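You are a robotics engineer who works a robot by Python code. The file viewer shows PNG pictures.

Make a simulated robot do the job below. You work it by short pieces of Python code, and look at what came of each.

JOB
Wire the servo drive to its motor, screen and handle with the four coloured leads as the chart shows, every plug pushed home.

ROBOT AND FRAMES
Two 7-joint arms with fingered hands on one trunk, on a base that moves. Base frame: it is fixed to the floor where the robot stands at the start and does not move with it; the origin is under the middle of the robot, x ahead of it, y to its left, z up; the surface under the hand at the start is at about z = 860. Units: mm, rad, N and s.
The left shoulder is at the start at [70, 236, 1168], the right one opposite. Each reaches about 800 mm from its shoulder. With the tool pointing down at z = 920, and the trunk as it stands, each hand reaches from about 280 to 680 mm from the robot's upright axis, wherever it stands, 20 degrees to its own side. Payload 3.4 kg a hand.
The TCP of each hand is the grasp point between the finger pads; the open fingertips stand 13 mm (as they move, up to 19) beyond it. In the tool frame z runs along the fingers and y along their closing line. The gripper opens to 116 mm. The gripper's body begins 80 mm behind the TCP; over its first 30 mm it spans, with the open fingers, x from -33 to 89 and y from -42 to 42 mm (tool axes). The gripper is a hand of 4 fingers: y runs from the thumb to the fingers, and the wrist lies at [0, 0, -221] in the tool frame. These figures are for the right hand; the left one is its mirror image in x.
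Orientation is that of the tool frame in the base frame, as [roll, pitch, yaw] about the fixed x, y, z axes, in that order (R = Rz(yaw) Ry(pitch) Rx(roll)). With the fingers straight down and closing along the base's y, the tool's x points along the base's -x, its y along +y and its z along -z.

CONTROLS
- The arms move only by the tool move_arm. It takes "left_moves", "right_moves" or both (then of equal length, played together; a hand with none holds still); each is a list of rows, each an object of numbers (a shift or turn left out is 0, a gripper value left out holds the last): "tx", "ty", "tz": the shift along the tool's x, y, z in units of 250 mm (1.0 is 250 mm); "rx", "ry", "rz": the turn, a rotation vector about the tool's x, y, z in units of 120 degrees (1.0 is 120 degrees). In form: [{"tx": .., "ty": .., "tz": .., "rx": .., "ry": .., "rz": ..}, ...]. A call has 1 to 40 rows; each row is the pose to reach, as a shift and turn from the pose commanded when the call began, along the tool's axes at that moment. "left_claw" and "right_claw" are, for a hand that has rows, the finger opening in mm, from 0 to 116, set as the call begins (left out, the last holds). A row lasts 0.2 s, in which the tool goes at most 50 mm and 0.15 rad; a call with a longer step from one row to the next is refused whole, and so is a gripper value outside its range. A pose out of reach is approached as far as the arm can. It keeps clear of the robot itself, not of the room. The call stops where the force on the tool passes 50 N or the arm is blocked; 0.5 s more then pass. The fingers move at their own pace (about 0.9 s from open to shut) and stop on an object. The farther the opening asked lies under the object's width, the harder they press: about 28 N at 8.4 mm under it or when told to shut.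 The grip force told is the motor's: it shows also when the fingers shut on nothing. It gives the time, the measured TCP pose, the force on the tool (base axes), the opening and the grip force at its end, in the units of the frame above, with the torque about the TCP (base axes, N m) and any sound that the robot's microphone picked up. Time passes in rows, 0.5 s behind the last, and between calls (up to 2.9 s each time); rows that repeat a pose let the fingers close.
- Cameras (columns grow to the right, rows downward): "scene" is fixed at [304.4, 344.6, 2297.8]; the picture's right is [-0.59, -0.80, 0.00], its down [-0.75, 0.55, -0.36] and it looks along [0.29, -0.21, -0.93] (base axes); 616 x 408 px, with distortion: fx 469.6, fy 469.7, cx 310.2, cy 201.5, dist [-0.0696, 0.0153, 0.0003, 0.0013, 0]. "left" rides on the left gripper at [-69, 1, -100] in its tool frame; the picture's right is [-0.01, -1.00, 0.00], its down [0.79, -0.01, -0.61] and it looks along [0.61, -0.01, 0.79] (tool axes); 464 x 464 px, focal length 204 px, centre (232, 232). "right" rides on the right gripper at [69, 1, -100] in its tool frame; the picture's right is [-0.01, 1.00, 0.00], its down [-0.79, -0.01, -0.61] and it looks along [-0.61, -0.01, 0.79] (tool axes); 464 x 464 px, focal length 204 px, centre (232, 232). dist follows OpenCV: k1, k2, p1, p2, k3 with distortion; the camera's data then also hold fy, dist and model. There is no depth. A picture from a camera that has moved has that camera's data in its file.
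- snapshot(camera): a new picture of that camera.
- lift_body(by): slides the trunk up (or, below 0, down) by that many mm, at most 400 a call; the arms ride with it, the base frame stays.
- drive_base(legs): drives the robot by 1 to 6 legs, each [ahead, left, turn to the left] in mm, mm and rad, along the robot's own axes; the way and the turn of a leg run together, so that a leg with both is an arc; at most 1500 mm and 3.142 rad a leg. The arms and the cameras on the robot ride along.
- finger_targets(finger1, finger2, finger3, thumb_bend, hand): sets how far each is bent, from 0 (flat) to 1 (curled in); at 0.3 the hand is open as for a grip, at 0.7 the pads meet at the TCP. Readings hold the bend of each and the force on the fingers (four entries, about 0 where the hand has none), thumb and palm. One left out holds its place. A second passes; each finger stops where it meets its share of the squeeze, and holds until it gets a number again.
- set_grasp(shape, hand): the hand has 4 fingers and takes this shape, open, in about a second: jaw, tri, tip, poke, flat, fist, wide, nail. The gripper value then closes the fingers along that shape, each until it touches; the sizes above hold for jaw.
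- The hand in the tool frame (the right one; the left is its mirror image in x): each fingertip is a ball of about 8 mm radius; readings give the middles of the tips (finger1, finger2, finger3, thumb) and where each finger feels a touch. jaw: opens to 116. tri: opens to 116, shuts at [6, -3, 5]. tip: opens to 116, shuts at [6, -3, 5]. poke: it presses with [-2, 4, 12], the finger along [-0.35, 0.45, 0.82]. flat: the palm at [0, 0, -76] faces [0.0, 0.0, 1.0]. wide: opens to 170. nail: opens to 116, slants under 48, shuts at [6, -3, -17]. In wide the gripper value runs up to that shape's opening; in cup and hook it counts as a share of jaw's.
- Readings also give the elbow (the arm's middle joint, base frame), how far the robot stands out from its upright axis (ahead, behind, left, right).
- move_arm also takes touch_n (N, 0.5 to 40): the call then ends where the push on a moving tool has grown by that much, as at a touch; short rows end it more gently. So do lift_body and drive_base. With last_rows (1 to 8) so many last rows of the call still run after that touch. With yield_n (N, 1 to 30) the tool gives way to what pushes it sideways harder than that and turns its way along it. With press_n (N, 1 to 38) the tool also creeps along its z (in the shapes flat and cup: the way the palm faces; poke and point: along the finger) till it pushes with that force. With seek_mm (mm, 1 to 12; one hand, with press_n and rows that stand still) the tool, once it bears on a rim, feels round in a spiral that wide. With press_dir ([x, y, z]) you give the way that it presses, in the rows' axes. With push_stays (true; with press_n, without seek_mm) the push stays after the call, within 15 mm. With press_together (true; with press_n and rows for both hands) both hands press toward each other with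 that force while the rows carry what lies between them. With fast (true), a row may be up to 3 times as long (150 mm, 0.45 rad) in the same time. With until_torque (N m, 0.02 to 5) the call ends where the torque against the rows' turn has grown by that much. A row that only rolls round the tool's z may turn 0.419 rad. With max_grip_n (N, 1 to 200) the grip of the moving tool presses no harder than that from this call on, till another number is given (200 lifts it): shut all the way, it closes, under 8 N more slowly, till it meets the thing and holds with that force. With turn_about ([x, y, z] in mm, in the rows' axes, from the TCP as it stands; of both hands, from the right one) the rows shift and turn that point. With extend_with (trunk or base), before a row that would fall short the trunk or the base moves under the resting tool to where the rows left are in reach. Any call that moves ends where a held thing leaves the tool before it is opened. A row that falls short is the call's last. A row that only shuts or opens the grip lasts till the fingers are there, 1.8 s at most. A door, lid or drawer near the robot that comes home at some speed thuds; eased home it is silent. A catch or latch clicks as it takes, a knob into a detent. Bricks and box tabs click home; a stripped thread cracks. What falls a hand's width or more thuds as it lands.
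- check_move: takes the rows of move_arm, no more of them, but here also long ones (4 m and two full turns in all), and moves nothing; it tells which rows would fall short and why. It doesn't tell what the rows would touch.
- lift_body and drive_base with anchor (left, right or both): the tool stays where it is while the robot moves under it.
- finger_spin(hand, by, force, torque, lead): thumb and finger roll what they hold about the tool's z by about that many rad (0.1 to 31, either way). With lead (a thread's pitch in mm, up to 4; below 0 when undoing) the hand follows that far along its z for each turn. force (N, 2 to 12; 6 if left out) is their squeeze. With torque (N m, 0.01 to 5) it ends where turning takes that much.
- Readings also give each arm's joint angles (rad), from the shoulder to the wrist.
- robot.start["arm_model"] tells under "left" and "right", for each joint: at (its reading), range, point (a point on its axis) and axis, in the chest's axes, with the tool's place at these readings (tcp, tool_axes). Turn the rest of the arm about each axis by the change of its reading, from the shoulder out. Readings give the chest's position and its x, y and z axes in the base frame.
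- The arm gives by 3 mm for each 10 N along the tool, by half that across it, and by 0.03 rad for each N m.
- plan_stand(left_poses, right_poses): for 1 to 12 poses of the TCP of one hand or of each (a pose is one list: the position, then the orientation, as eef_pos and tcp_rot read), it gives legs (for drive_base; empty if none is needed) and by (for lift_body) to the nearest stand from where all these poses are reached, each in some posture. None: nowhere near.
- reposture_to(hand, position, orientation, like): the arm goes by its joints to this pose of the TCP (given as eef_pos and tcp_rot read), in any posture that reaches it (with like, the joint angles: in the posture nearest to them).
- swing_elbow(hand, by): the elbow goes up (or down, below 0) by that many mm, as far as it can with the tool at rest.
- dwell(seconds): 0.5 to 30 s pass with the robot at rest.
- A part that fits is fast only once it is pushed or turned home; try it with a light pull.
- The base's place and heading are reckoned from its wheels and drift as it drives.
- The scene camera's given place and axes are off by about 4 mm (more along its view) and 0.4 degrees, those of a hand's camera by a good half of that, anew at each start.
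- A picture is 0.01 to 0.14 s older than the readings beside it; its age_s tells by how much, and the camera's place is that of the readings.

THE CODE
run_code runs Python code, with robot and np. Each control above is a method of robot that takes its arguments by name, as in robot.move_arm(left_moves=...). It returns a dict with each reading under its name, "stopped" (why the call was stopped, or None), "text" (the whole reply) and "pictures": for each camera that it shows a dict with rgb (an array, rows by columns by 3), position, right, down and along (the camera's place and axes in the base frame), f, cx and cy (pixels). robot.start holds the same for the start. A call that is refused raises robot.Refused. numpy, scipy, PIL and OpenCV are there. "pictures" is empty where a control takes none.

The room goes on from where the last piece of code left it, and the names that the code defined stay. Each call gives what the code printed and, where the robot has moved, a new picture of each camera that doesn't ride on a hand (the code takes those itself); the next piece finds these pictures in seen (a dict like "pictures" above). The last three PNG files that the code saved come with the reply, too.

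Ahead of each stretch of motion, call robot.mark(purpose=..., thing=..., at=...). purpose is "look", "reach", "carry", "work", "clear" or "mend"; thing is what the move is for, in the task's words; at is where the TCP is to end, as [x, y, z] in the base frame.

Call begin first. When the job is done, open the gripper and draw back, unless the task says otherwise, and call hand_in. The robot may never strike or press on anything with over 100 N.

Request:
begin()

```text
The code runs in /workdir/runs/start0.
time_s: 0.0
left_eef_pos: [380.8, 283.9, 1198.6]
left_tcp_rot: [3.14, 0.0, -3.139]
left_wrist_force: [0.2, 0.1, 0.5]
left_moment: [0.02, 0.0, 0.01]
left_opening: 115.8
left_finger_force: 0.1
left_shape: jaw
left_bend: [0.3, 0.3, 0.3, 0.3]
left_finger forces: [0.0, 0.1, 0.1, 0.0, 0.1, 0.0]
left_fingertips: [[-18.9, 66.4, 4.9], [19.0, 66.4, 5.2], [19.0, -65.7, 4.9], [-18.6, -65.4, 5.1]]
left_joint angles: [-0.117, 2.311, 0.581, 1.813, -0.754, 1.705, -0.997]
left_elbow: [115.7, 426.6, 1361.2]
right_eef_pos: [554.3, -129.5, 1217.4]
right_tcp_rot: [3.14, -0.002, 3.14]
right_wrist_force: [0.0, 0.2, 0.4]
right_moment: [0.02, -0.03, 0.01]
right_opening: 116.2
right_finger_force: 0.1
right_shape: jaw
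right_bend: [0.3, 0.3, 0.3, 0.3]
right_finger forces: [0.0, 0.1, 0.1, 0.0, 0.0, 0.0]
right_fingertips: [[19.6, 66.1, 5.0], [-19.9, 66.3, 4.7], [-19.0, -66.4, 4.9], [17.9, -66.3, 4.9]]
right_joint angles: [2.087, 0.173, -1.576, 0.688, -1.295, 2.011, 2.147]
right_elbow: [309.9, -255.7, 1302.8]
trunk travel left (down, up): [-675.0, 265.0]
robot x, y, heading: [-2.8, -1.9, 0.003]
stands out: [604.0, 263.0, 506.0, 317.0]
chest position: [2.6, 1.2, 1168.4]
chest axes: [[1.0, 0.0, -0.0026], [0.0, 1.0, -0.0008], [0.0026, 0.0008, 1.0]]
at 0 s; pictures: scene
```

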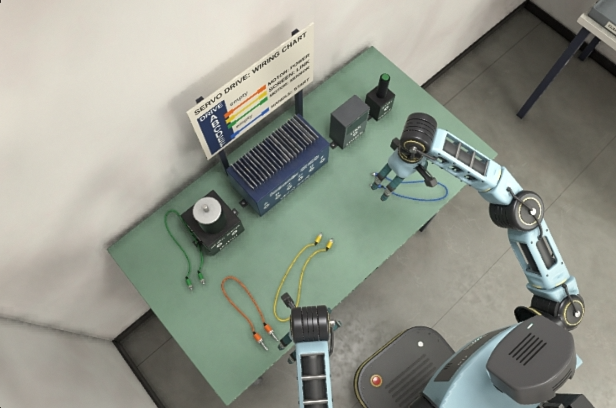

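```python
from PIL import Image
import cv2
print(robot.start.keys())
print(robot.start['arm_model'])
for c in ['scene','left','right']:
    r=robot.snapshot(camera=c)
    p=r['pictures'][c]
    print({k:v for k,v in p.items() if k!='rgb'})
    im=Image.fromarray(p['rgb'])
    s=3 if c=='scene' else 2
    im.resize((im.width*s,im.height*s),Image.LANCZOS).save(c+'.png')
    globals()['p0_'+c]=p
print(r['text'])
```

```text
dict_keys(['stopped', 'text', 'time_s', 'left_eef_pos', 'left_tcp_rot', 'left_wrist_force', 'left_moment', 'left_opening', 'left_finger_force', 'left_shape', 'left_bend', 'left_finger forces', 'left_fingertips', 'left_joint angles', 'left_elbow', 'right_eef_pos', 'right_tcp_rot', 'right_wrist_force', 'right_moment', 'right_opening', 'right_finger_force', 'right_shape', 'right_bend', 'right_finger forces', 'right_fingertips', 'right_joint angles', 'right_elbow', 'trunk travel left (down, up)', 'robot x, y, heading', 'stands out', 'chest position', 'chest axes', 'pictures', 'arm_model'])
{'left': {'at': [-0.11764, 2.31082, 0.58137, 1.81322, -0.75398, 1.70449, -0.99711], 'range': [[-1.15192, 2.96706], [-0.40143, 2.56563], [-2.56563, 2.56563], [0.03491, 2.51327], [-2.86234, 2.86234], [-2.00713, 2.00713], [-3.00197, 3.00197]], 'point': [[66.9, 168.3, 0.4], [66.9, 235.2, 0.4], [73.3, 295.7, 55.5], [113.2, 426.4, 192.6], [202.3, 392.2, 226.7], [374.1, 281.4, 254.9], [374.3, 281.5, 199.9]], 'axis': [[0.0, -1.0, -0.0008], [0.9934, 0.0001, -0.1147], [-0.0773, -0.7379, -0.6704], [0.4748, 0.564, -0.6756], [-0.8325, 0.5369, -0.1368], [0.5416, 0.8406, 0.0035], [-0.0048, -0.0011, 1.0]], 'slides': [False, False, False, False, False, False, False], 'tcp': [375.1, 281.7, 33.5], 'tool_axes': [[-1.0, -0.0014, -0.0048], [-0.0014, 1.0, 0.001], [0.0048, 0.0011, -1.0]]}, 'right':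 {'at': [2.08776, 0.17261, -1.57673, 0.68766, -1.29469, 2.01044, 2.14623], 'range': [[-1.15192, 2.96706], [-0.40143, 2.56563], [-2.56563, 2.56563], [0.03491, 2.51327], [-2.86234, 2.86234], [-2.00713, 2.00713], [-3.00197, 3.00197]], 'point': [[66.9, -170.1, 0.1], [66.9, -237.0, 0.1], [137.1, -251.1, 40.2], [305.2, -255.8, 136.1], [390.9, -233.0, 184.9], [547.2, -131.4, 273.5], [547.4, -131.3, 218.5]], 'axis': [[0.0, -1.0, -0.0008], [0.4965, 0.0007, -0.868], [0.8551, -0.1721, 0.489], [-0.4956, 0.0052, 0.8685], [0.7573, 0.4922, 0.4292], [-0.5443, 0.8389, -0.0017], [0.0043, 0.0008, -1.0]], 'slides': [False, False, False, False, False, False, False], 'tcp': [548.1, -131.2, 52.1], 'tool_axes': [[-1.0, 0.0, -0.0043], [0.0, 1.0, 0.0008], [0.0043, 0.0008, -1.0]]}}
{'position': array([ 304.4,  344.6, 2297.8]), 'right': array([-0.5941, -0.8044,  0.    ]), 'down': array([-0.7507,  0.5544, -0.3593]), 'along': array([ 0.289 , -0.2135, -0.9332]), 'f': 469.6, 'cx': 310.2, 'cy': 201.5, 'fy': 469.7, 'dist': array([-0.0696,  0.0153,  0.0003,  0.0013,  0.    ]), 'model': 'radial', 'age_s': 0.119}
{'position': array([ 450.6,  284.8, 1299.6]), 'right': array([ 9.300e-03, -9.999e-01,  4.000e-04]), 'down': array([-0.7936, -0.0071,  0.6085]), 'along': array([-0.6085, -0.006 , -0.7936]), 'f': 203.5, 'cx': 232.0, 'cy': 232.0, 'age_s': 0.104}
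{'position': array([ 484. , -127.5, 1316.4]), 'right': array([9.2e-03, 1.0e+00, 6.0e-04]), 'down': array([ 0.7955, -0.0077,  0.6058]), 'along': array([ 0.6058, -0.0051, -0.7956]), 'f': 203.5, 'cx': 232.0, 'cy': 232.0, 'age_s': 0.14}
taken
at 0 s; pictures: scene.png, left.png, right.png
```

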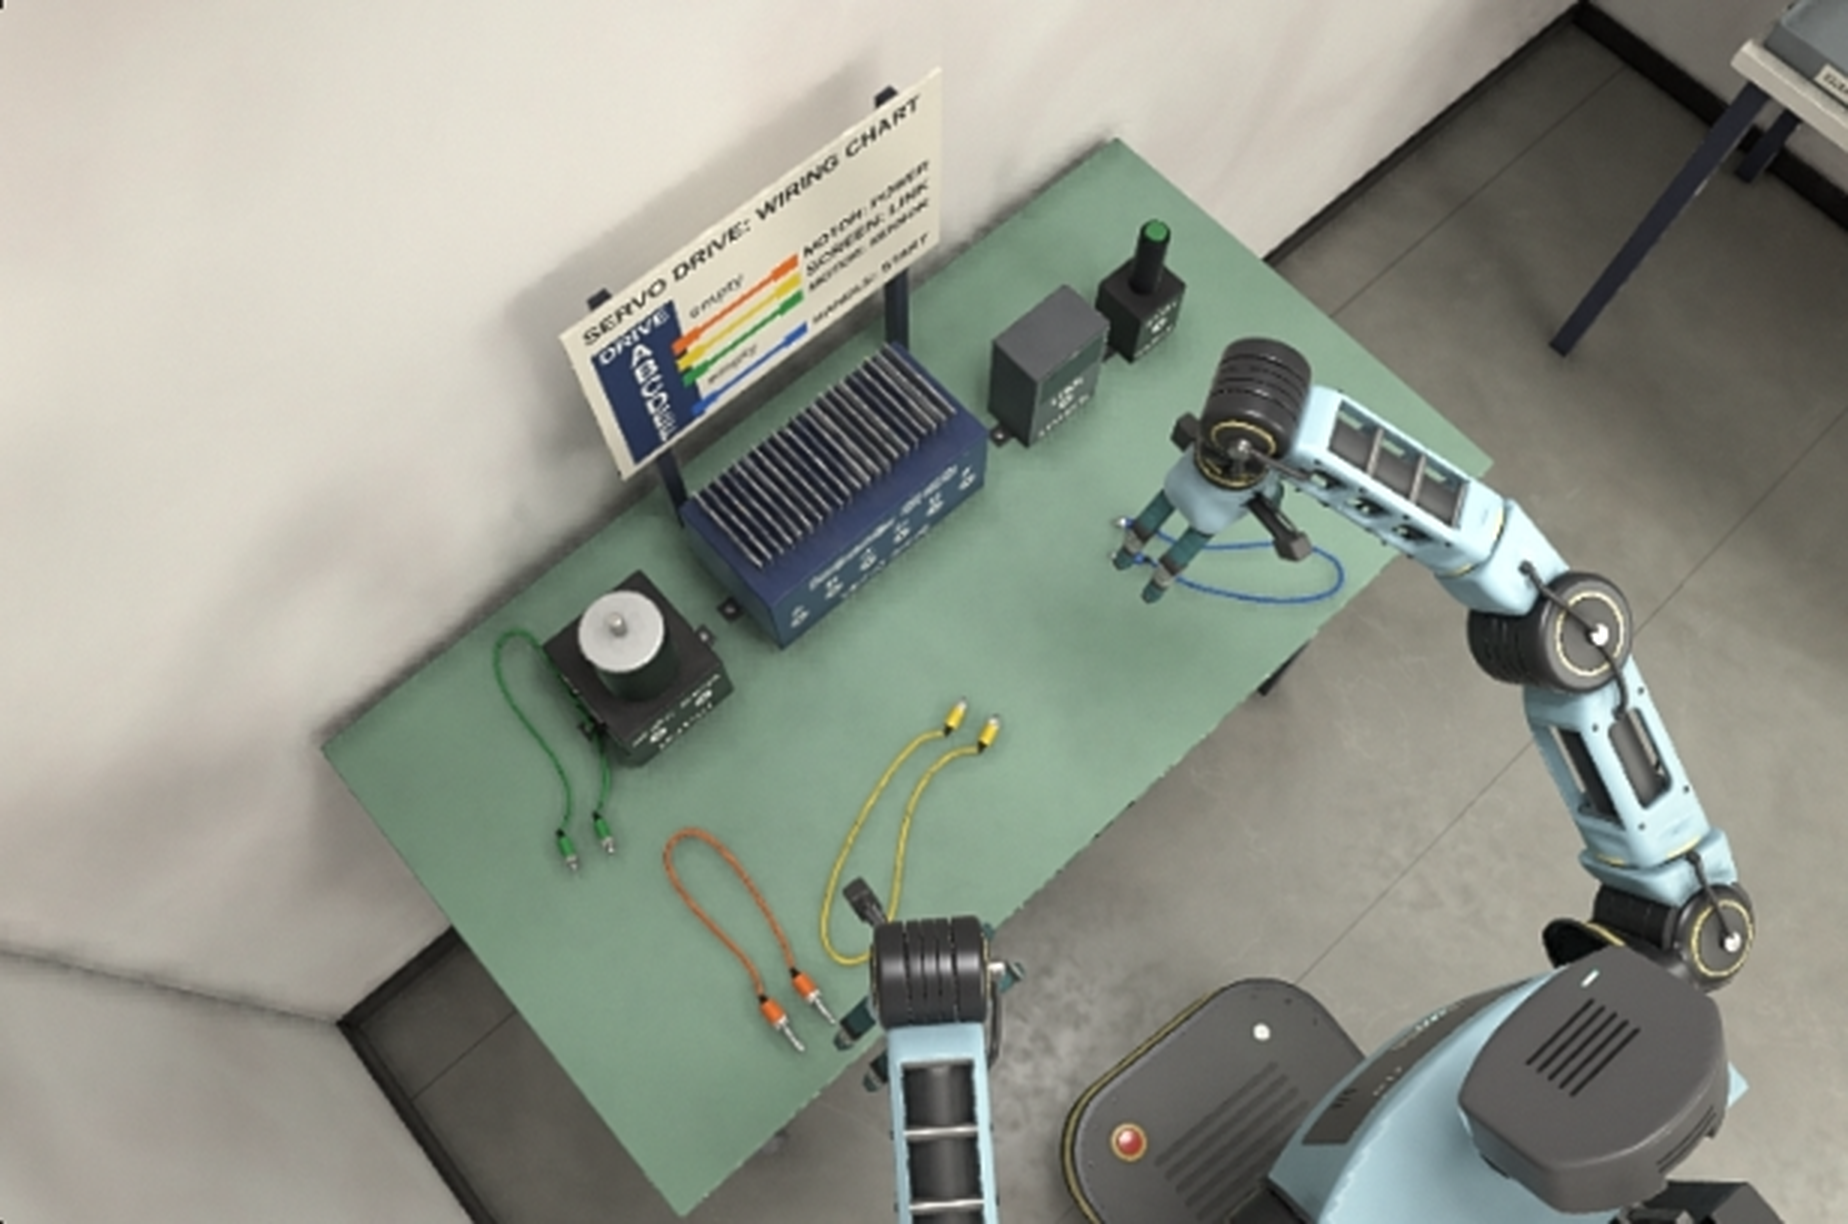

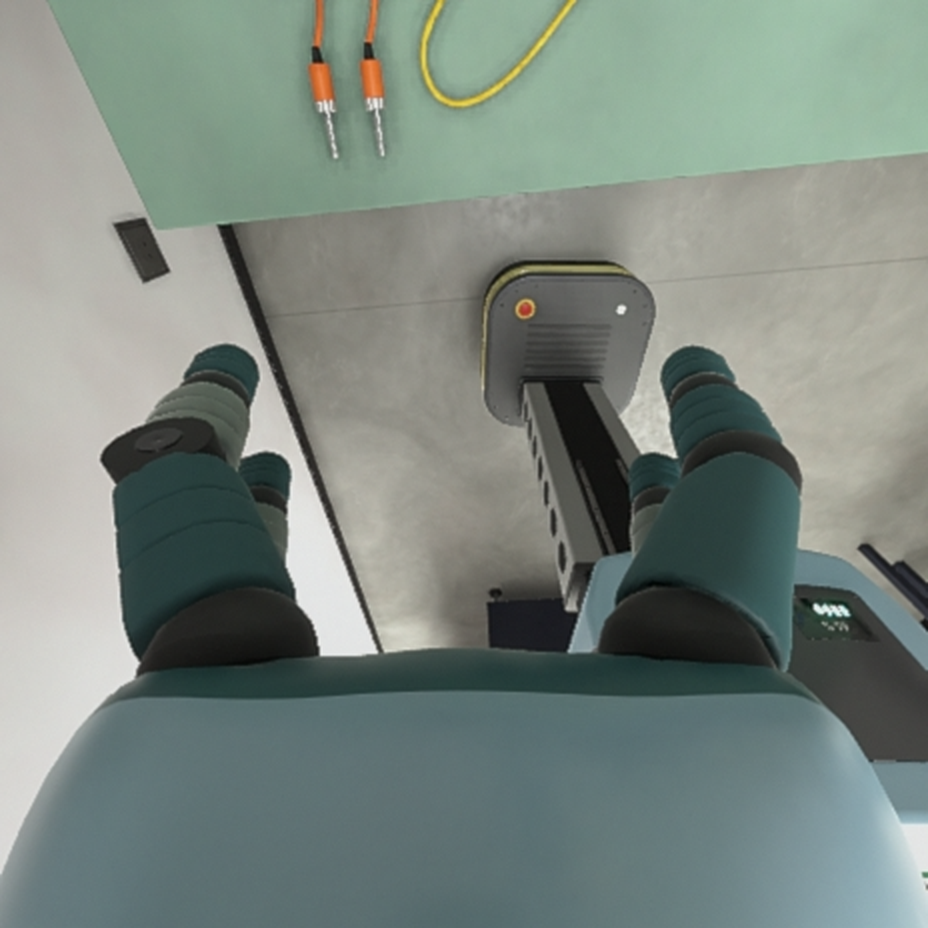

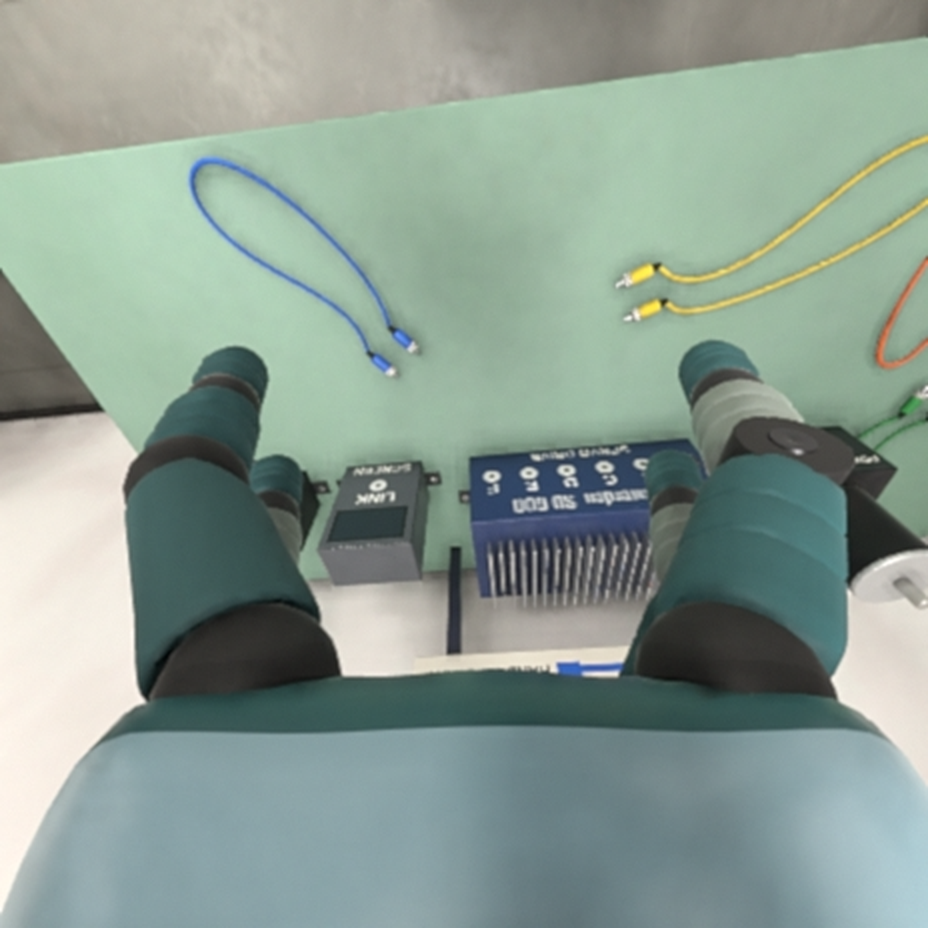

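```python
from scipy.spatial.transform import Rotation as Rot
def ray(p,u,v):
    if 'dist' in p:
        K=np.array([[p['f'],0,p['cx']],[0,p['fy'],p['cy']],[0,0,1]])
        x,y=cv2.undistortPoints(np.array([[[u,v]]],float),K,np.array(p['dist']))[0,0]
    else:
        x=(u-p['cx'])/p['f']; y=(v-p['cy'])/p['f']
    d=x*np.array(p['right'])+y*np.array(p['down'])+np.array(p['along'])
    return np.array(p['position'],float),d/np.linalg.norm(d)
def onz(p,u,v,z):
    o,d=ray(p,u,v); return o+d*(z-o[2])/d[2]
def proj(p,X):
    X=np.array(X,float)-p['position']
    c=np.array([X@p['right'],X@p['down'],X@p['along']])
    if 'dist' in p:
        K=np.array([[p['f'],0,p['cx']],[0,p['fy'],p['cy']],[0,0,1]])
        return cv2.projectPoints(c[None],np.zeros(3),np.zeros(3),K,np.array(p['dist']))[0][0,0]
    return np.array([p['cx']+p['f']*c[0]/c[2],p['cy']+p['f']*c[1]/c[2]])
def tri(obs):
    A=np.zeros((3,3));b=np.zeros(3);rs=[]
    for p,u,v in obs:
        o,d=ray(p,u,v);M=np.eye(3)-np.outer(d,d);A+=M;b+=M@o;rs.append((o,M))
    X=np.linalg.solve(A,b)
    return X,[round(float(np.linalg.norm(M@(X-o))),1) for o,M in rs]
def avg(cam,n=6):
    ps=[robot.snapshot(camera=cam)['pictures'][cam] for i in range(n)]
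    p=dict(ps[-1]); p['rgb']=np.mean([q['rgb'].astype(float) for q in ps],0).round().astype(np.uint8)
    return p
def crop(p,x0,y0,x1,y1,s,name,grid=10,rot=0):
    from PIL import ImageDraw
    im=Image.fromarray(p['rgb']).crop((x0,y0,x1,y1)).resize(((x1-x0)*s,(y1-y0)*s),Image.BICUBIC)
    d=ImageDraw.Draw(im)
    if grid:
        for x in range((x0//grid+1)*grid,x1,grid):
            X=(x-x0+.5)*s; d.line([X,0,X,6],fill=(255,0,0)); d.text((X+1,6),str(x),fill=(255,0,0))
        for y in range((y0//grid+1)*grid,y1,grid):
            Y=(y-y0+.5)*s; d.line([0,Y,6,Y],fill=(255,0,0)); d.text((8,Y-5),str(y),fill=(255,0,0))
    if rot: im=im.rotate(rot,expand=True)
    im.save(name); return im
S0=avg('scene',10); R0=avg('right',10); L0=avg('left',10)
print(np.abs(S0['rgb'].astype(float)-p0_scene['rgb']).mean())
crop(S0,180,15,330,165,8,'a.png')
crop(S0,160,60,410,300,5,'b.png')
crop(R0,80,60,464,340,3,'c.png',grid=20)
```

```text
0.6181178910958323
at 0 s; pictures: a.png, b.png, c.png
```

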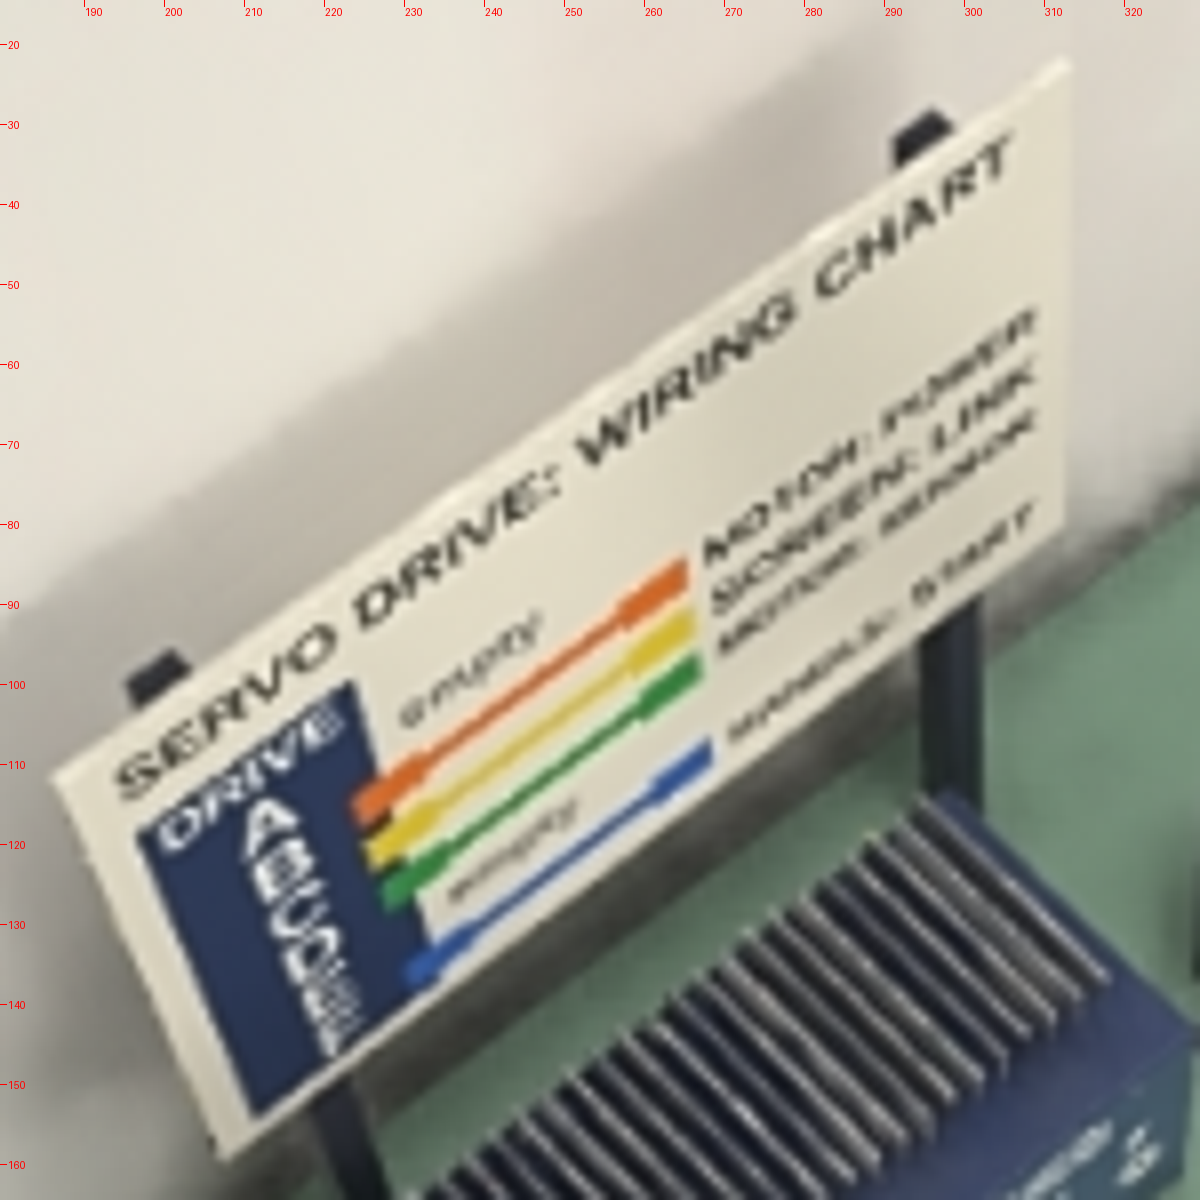

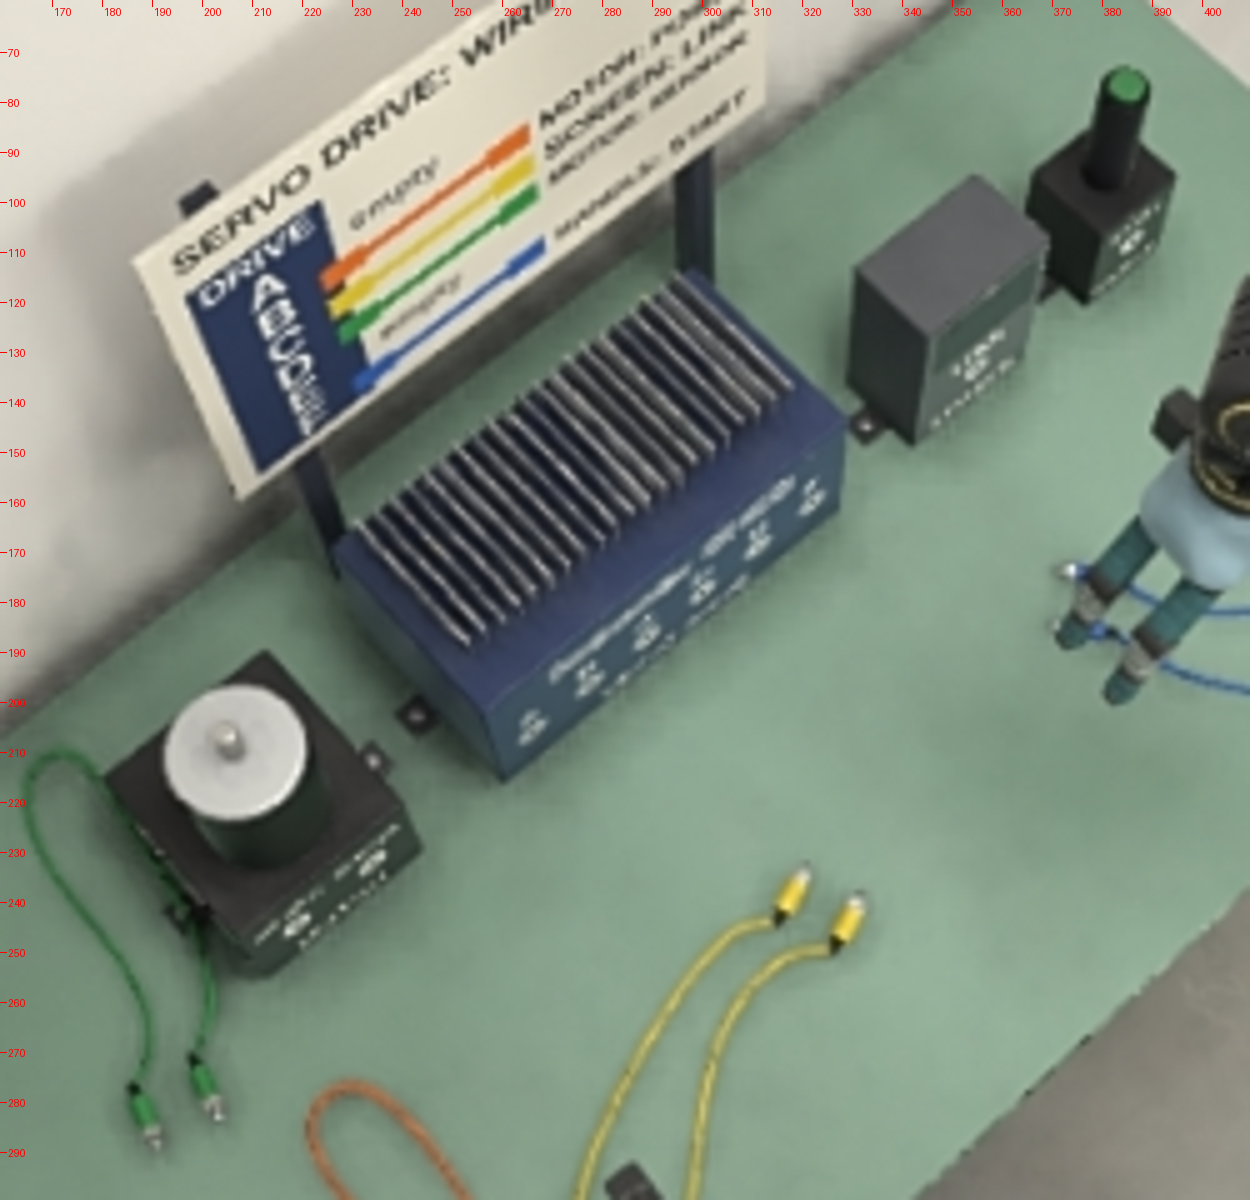

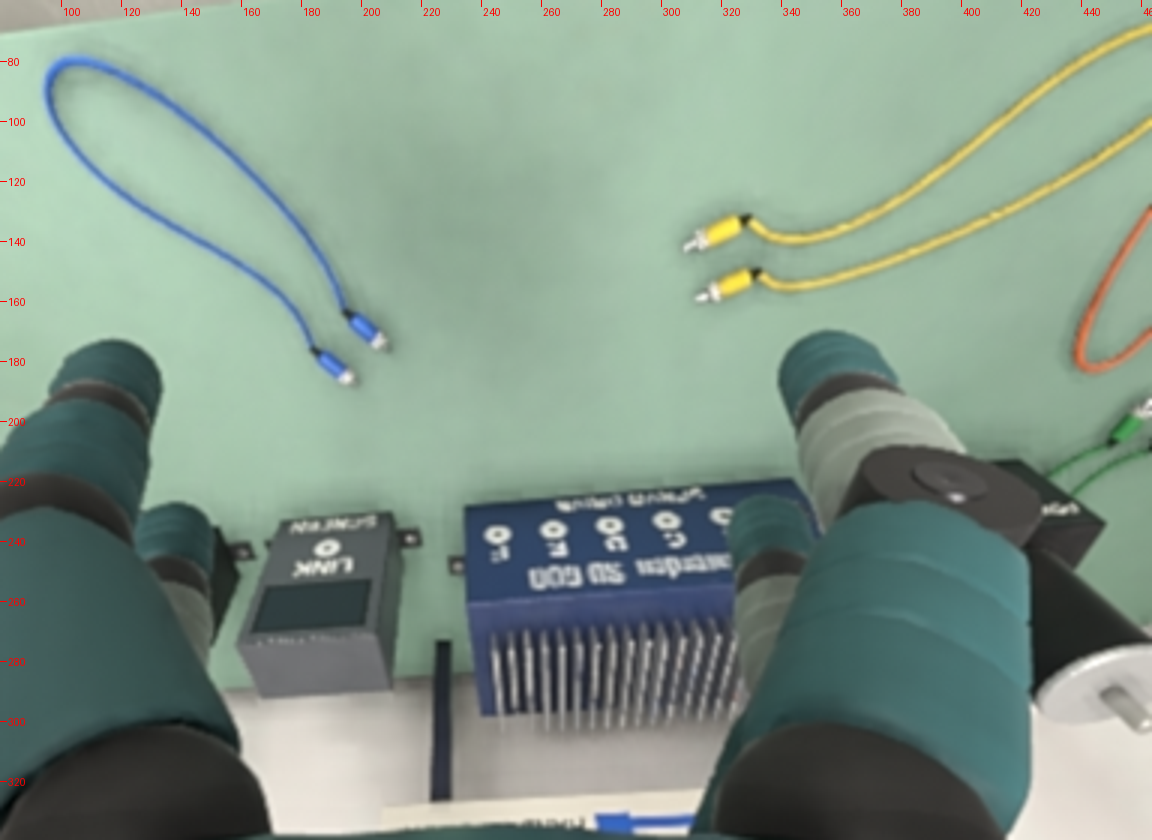

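```python
np.set_printoptions(precision=1,suppress=True,linewidth=160)
crop(S0,250,140,340,220,12,'a.png',grid=5)
crop(R0,150,215,340,275,7,'b.png',grid=5)
crop(L0,135,0,235,100,10,'c.png',grid=5)
def c5(x,y): return (160+x/5-.5,60+y/5-.5)
def c3(x,y): return (80+x/3-.5,60+y/3-.5)
for n,a,b in [('F',(810,506),(497,534)),('E',(757,547),(553,529)),('D',(703,590),(609,525)),('C',(646,637),(666,520)),('LINK',(975,368),(327,548)),
  ('y1 tip',(806,866),(696,299)),('y2 tip',(860,893),(684,248)),('y1 boot',(779,918),(757,274)),('y2 boot',(835,947),(746,219)),
  ('drive botR',(839,516),(464,506)),('drive topR',(846,427),(469,601)),('screen botL',(914,446),(391,512))]:
    print(n,tri([(S0,*c5(*a)),(R0,*c3(*b))]))
for n,u,v in [('tblFL',683/3,1215/3),('tblBL',322/3,748/3),('tblBR',1117/3,137/3),('tblFR',1493/3,465/3)]:
    print(n,onz(S0,u,v,860))
```

```text
F (array([837.1, -95.5, 880.5]), [1.9, 1.9])
E (array([830.3, -46.4, 885. ]), [4.0, 4.0])
D (array([823.8,   2.1, 889.5]), [4.8, 4.8])
C (array([818.1,  51.5, 890.6]), [4.9, 4.9])
LINK (array([ 859.3, -255.5,  870.2]), [0.2, 0.2])
y1 tip (array([639.9,  51.3, 849.8]), [6.0, 6.0])
y2 tip (array([603.8,  34.2, 851.6]), [6.7, 6.7])
y1 boot (array([619.6,  87.6, 860.2]), [6.5, 6.5])
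y2 boot (array([583.2,  69.9, 860.3]), [6.6, 6.6])
drive botR (array([ 839.2, -124. ,  831.2]), [0.1, 0.1])
drive topR (array([ 837.2, -122. ,  965.1]), [0.9, 0.9])
screen botL (array([ 851.9, -199.1,  825.5]), [2.2, 2.2])
tblFL [390.1 574.  860. ]
tblBL [1003.9  635.9  860. ]
tblBR [1119.9 -550.8  860. ]
tblFR [ 504.  -606.3  860. ]
at 0 s; pictures: a.png, b.png, c.png
```

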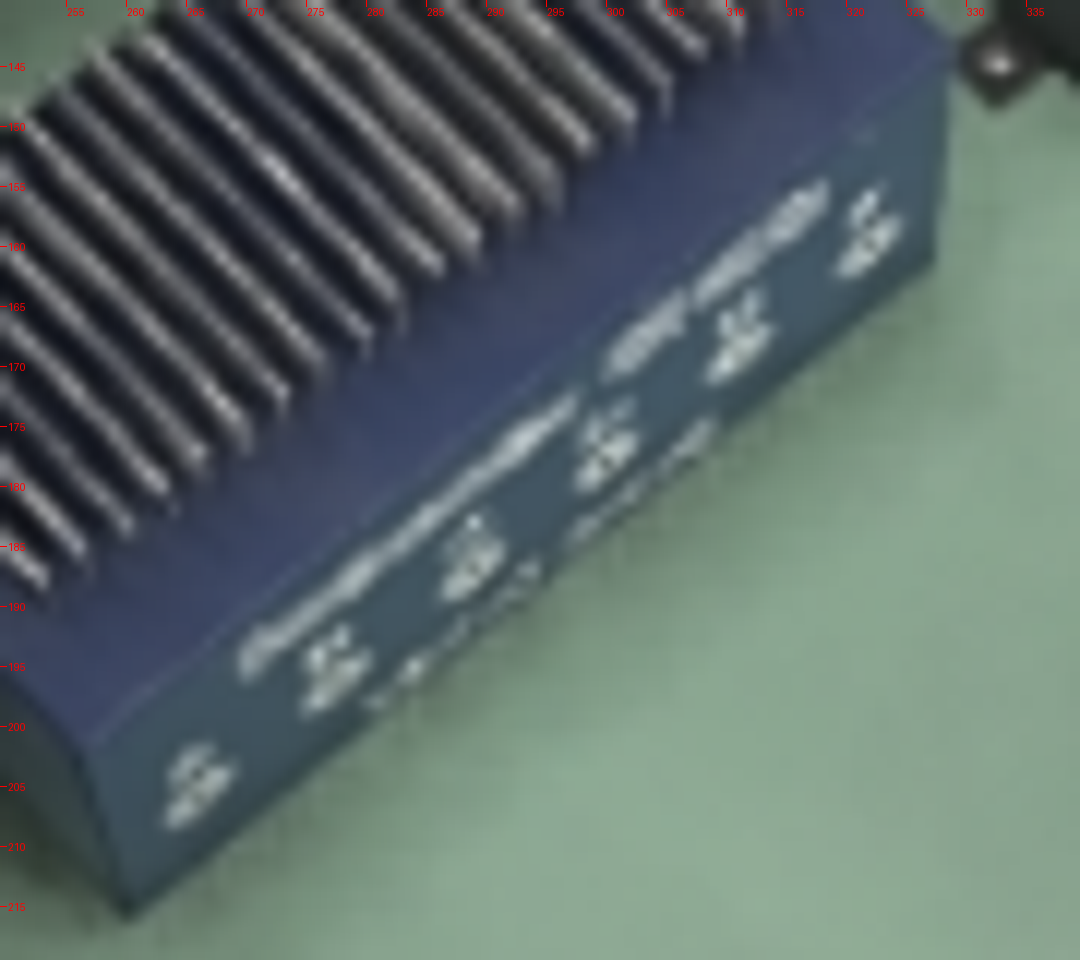

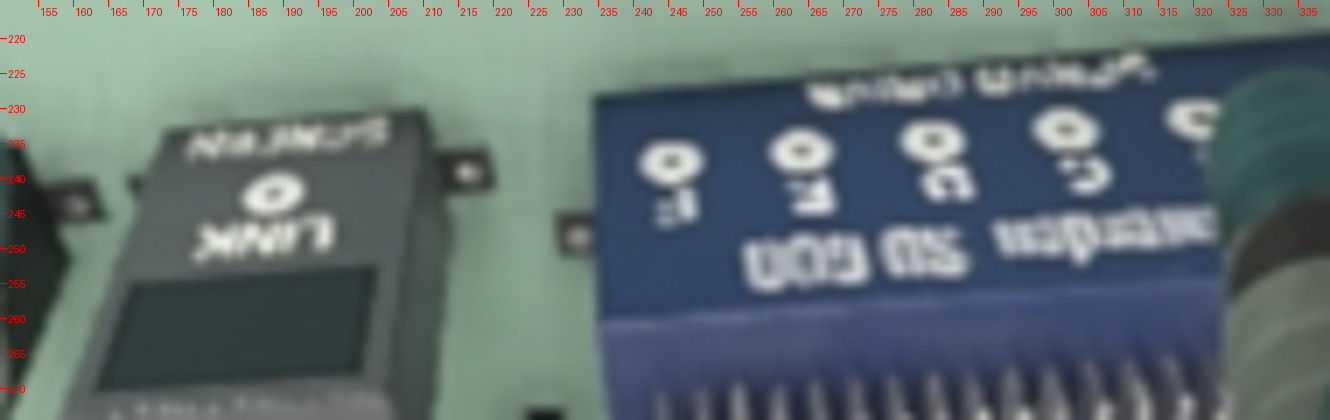

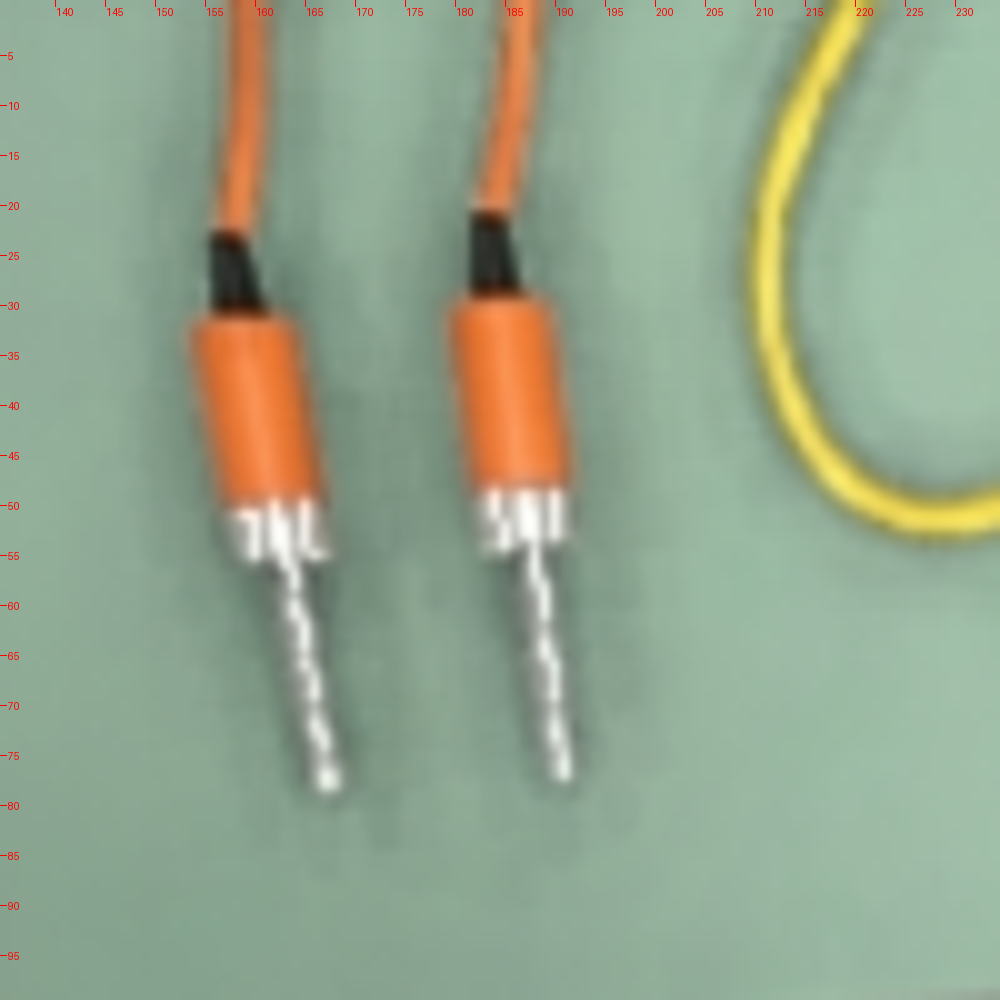

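```python
from PIL import ImageDraw
def projN(p,X):
    X=X-np.array(p['position']); c=np.stack([X@p['right'],X@p['down'],X@p['along']],-1)
    x=c[...,0]/c[...,2]; y=c[...,1]/c[...,2]
    if 'dist' in p:
        k1,k2,p1,p2,k3=p['dist']; r2=x*x+y*y; g=1+k1*r2+k2*r2*r2
        x,y=x*g+2*p1*x*y+p2*(r2+2*x*x), y*g+p1*(r2+2*y*y)+2*p2*x*y
    u=p['cx']+p['f']*x; v=p['cy']+p.get('fy',p['f'])*y
    u=np.where(c[...,2]>0,u,-100)
    return u,v
def top(p,z,x0,x1,y0,y1,s,name=None,grid=50):
    xs=np.arange(x1,x0,-1/s); ys=np.arange(y1,y0,-1/s)
    X,Y=np.meshgrid(xs,ys,indexing='ij')
    u,v=projN(p,np.stack([X,Y,np.full_like(X,z)],-1))
    im=Image.fromarray(cv2.remap(p['rgb'],u.astype(np.float32),v.astype(np.float32),cv2.INTER_CUBIC))
    d=ImageDraw.Draw(im,'RGBA')
    for x in range(int(np.ceil(x0/grid))*grid,int(x1),grid):
        d.line([0,(x1-x)*s,im.width,(x1-x)*s],fill=(255,0,0,50)); d.text((2,(x1-x)*s),str(x),fill=(255,0,0))
    for y in range(int(np.ceil(y0/grid))*grid,int(y1),grid):
        d.line([(y1-y)*s,0,(y1-y)*s,im.height],fill=(255,0,0,50)); d.text(((y1-y)*s+2,2),str(y),fill=(255,0,0))
    if name: im.save(name)
    return im
top(S0,860,350,1150,-650,680,1.2,'a.png')
top(R0,860,350,1150,-650,680,1.2,'b.png')
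top(L0,860,350,600,100,680,2,'c.png')
```

```text
at 0 s; pictures: a.png, b.png, c.png
```

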